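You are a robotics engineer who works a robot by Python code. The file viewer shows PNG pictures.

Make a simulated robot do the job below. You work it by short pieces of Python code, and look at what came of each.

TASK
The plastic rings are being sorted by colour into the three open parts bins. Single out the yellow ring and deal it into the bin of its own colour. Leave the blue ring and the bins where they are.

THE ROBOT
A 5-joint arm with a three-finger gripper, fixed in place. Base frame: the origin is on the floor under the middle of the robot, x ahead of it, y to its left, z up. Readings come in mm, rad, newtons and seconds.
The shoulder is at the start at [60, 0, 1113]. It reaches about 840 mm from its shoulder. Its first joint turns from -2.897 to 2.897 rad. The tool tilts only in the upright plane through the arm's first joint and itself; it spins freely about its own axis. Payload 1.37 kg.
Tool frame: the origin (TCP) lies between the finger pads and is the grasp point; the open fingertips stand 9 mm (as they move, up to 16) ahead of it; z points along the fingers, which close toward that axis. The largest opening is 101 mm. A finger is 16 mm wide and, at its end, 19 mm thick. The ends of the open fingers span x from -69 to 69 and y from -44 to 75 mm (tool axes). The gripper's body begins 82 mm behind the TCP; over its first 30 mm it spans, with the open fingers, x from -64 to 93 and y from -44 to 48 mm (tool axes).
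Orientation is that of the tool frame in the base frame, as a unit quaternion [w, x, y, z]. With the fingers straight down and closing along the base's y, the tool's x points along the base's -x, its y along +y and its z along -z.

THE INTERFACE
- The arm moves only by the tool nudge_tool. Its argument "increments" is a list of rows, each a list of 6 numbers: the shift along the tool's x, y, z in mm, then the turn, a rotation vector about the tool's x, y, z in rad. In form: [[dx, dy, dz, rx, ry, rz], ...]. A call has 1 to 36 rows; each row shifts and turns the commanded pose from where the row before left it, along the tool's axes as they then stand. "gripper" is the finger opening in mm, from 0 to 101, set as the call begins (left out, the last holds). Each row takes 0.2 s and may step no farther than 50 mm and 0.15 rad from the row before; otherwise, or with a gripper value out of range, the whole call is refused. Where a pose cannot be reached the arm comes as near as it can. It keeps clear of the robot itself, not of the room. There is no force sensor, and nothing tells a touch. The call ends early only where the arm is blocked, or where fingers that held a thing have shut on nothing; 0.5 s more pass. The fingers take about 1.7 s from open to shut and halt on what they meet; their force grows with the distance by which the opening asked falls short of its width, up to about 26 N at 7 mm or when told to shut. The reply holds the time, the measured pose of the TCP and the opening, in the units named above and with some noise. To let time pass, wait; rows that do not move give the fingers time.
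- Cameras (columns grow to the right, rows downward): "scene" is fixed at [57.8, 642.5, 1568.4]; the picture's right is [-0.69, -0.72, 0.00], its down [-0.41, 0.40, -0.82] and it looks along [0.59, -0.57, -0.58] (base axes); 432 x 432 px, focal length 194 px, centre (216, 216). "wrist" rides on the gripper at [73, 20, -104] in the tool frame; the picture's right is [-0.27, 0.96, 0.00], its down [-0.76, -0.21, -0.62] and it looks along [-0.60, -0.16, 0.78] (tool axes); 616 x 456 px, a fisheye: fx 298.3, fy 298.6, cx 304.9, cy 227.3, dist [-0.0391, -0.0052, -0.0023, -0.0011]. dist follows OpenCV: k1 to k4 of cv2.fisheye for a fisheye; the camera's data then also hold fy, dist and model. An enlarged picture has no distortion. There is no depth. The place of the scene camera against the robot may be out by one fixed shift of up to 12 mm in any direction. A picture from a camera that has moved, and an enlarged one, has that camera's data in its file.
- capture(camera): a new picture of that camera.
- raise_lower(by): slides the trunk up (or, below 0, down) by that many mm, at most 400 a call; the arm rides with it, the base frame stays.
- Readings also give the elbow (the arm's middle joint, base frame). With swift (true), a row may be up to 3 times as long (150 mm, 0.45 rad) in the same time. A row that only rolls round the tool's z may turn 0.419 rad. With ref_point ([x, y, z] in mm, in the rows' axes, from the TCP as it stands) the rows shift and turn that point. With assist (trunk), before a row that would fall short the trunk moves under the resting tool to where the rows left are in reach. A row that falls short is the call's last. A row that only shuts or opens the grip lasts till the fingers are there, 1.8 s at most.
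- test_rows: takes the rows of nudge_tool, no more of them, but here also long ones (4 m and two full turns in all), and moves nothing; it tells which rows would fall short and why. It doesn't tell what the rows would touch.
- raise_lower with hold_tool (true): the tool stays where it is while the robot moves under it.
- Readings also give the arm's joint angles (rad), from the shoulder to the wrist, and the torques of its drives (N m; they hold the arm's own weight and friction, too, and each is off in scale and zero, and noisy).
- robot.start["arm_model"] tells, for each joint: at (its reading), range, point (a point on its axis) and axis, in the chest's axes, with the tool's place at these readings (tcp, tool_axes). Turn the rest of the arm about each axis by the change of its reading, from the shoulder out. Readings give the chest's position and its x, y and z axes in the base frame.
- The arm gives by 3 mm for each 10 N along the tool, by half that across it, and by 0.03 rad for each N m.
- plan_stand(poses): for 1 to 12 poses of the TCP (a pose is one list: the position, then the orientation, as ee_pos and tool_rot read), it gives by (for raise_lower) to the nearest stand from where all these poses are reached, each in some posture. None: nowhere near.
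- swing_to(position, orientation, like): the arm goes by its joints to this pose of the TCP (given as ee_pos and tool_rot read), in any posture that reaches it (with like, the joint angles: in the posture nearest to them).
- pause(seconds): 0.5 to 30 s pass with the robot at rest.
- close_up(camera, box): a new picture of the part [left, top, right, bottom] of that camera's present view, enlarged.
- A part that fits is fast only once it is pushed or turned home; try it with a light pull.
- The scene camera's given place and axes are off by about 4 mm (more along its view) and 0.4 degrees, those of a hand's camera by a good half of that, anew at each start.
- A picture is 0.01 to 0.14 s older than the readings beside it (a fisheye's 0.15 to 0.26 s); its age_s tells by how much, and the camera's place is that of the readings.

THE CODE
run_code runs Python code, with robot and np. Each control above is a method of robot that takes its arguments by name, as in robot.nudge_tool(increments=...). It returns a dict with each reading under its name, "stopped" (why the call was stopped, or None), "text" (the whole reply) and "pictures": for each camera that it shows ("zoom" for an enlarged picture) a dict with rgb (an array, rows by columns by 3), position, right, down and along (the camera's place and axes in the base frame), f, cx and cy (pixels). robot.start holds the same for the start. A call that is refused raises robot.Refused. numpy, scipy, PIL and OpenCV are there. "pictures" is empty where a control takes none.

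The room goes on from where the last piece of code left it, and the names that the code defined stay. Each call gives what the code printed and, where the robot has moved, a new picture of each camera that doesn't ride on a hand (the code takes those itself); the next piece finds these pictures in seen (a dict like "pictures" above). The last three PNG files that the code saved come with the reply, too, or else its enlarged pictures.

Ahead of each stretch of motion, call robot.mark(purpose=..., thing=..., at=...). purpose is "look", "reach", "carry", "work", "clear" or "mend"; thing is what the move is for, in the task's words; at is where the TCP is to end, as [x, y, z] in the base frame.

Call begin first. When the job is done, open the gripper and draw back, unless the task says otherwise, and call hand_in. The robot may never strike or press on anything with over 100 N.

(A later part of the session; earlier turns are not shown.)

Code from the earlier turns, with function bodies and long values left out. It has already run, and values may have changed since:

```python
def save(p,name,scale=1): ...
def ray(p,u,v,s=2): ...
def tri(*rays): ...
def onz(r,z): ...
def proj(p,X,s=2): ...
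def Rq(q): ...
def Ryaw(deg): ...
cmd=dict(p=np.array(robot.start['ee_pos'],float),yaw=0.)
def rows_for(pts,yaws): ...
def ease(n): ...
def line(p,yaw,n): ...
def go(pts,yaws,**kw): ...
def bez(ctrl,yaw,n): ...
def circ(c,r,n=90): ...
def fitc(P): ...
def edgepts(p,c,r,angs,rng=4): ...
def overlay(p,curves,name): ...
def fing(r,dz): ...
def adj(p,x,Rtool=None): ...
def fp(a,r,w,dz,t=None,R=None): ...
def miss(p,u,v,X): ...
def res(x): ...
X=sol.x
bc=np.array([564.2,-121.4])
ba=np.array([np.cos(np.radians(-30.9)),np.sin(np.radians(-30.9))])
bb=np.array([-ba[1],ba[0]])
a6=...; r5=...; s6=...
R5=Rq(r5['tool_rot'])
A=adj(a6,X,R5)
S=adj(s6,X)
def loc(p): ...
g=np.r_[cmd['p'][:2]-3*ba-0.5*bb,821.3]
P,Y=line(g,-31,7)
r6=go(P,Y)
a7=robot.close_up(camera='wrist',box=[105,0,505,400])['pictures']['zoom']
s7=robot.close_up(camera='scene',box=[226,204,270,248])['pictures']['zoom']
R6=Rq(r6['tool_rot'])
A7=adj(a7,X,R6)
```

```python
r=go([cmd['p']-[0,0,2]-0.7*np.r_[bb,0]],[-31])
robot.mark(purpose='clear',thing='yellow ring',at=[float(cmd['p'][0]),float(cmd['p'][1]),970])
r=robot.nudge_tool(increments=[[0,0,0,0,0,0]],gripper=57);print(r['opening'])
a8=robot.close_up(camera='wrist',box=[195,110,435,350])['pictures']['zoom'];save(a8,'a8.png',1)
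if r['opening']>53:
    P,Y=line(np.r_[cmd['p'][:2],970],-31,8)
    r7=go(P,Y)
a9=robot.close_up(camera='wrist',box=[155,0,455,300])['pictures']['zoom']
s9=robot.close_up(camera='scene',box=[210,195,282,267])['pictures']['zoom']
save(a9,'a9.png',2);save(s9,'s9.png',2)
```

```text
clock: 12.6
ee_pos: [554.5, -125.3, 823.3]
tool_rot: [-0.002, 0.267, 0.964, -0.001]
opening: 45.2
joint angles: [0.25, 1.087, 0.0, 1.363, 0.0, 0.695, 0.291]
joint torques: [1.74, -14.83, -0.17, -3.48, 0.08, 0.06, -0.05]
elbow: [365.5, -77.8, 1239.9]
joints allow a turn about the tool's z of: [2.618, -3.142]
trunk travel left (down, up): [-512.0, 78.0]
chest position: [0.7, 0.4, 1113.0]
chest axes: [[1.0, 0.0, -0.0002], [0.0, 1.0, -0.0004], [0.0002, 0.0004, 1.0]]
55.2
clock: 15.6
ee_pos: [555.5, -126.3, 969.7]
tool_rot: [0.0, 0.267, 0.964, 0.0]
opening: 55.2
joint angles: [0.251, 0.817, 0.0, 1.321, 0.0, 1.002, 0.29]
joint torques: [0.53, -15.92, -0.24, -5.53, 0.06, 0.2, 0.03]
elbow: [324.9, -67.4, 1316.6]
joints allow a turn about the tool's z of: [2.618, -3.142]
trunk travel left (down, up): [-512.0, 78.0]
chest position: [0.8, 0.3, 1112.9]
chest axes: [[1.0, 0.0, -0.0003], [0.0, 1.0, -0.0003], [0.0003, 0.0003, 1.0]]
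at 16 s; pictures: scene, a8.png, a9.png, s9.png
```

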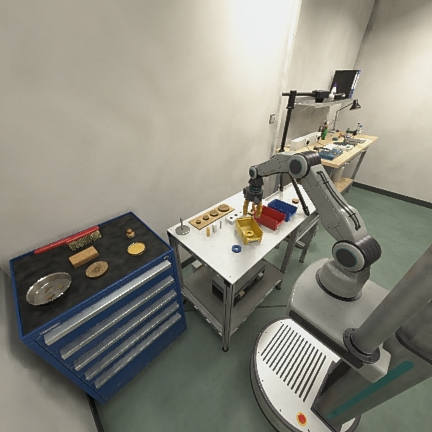

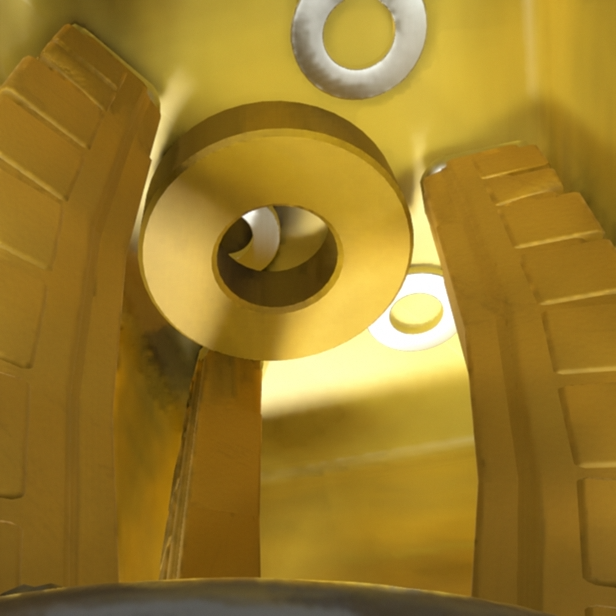

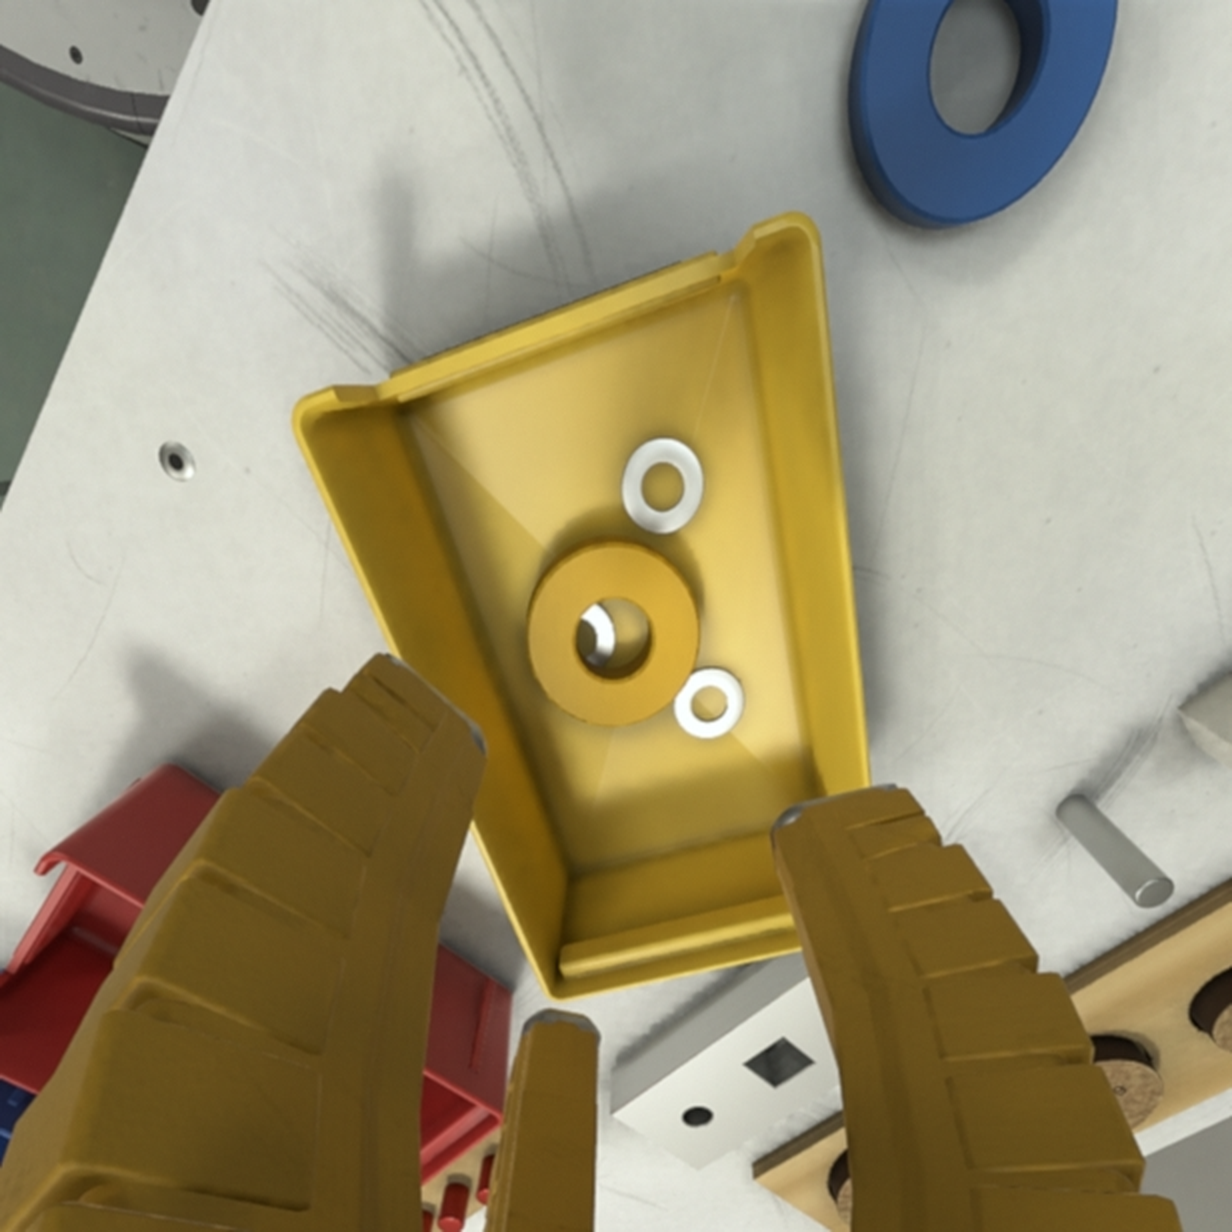

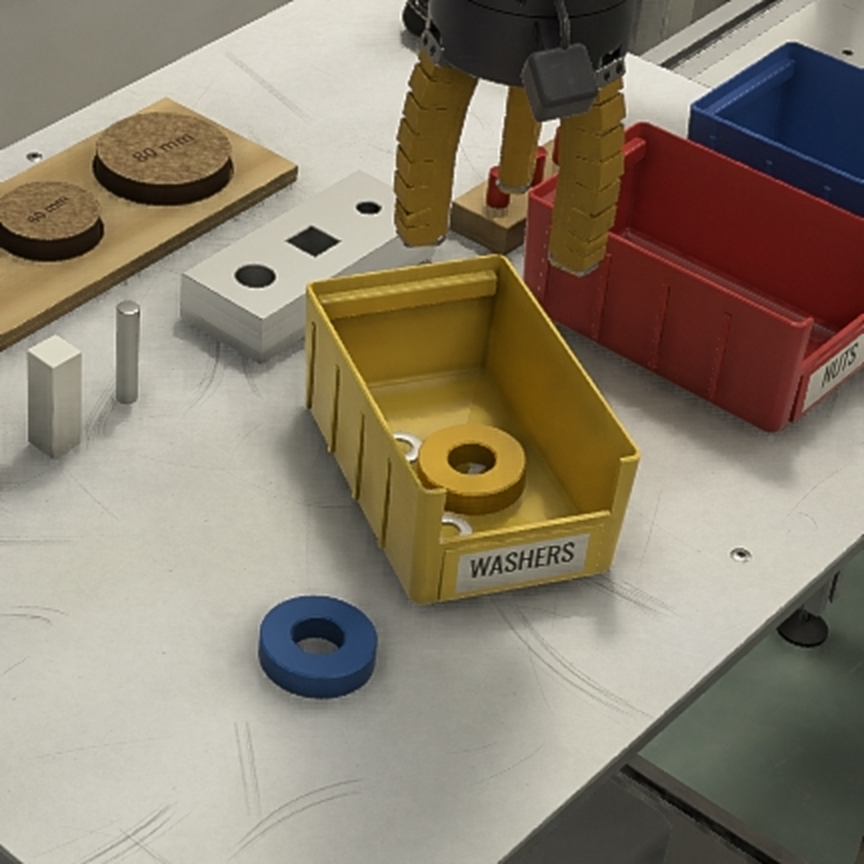

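Request:
hand_in()

```text
Handed in.
```

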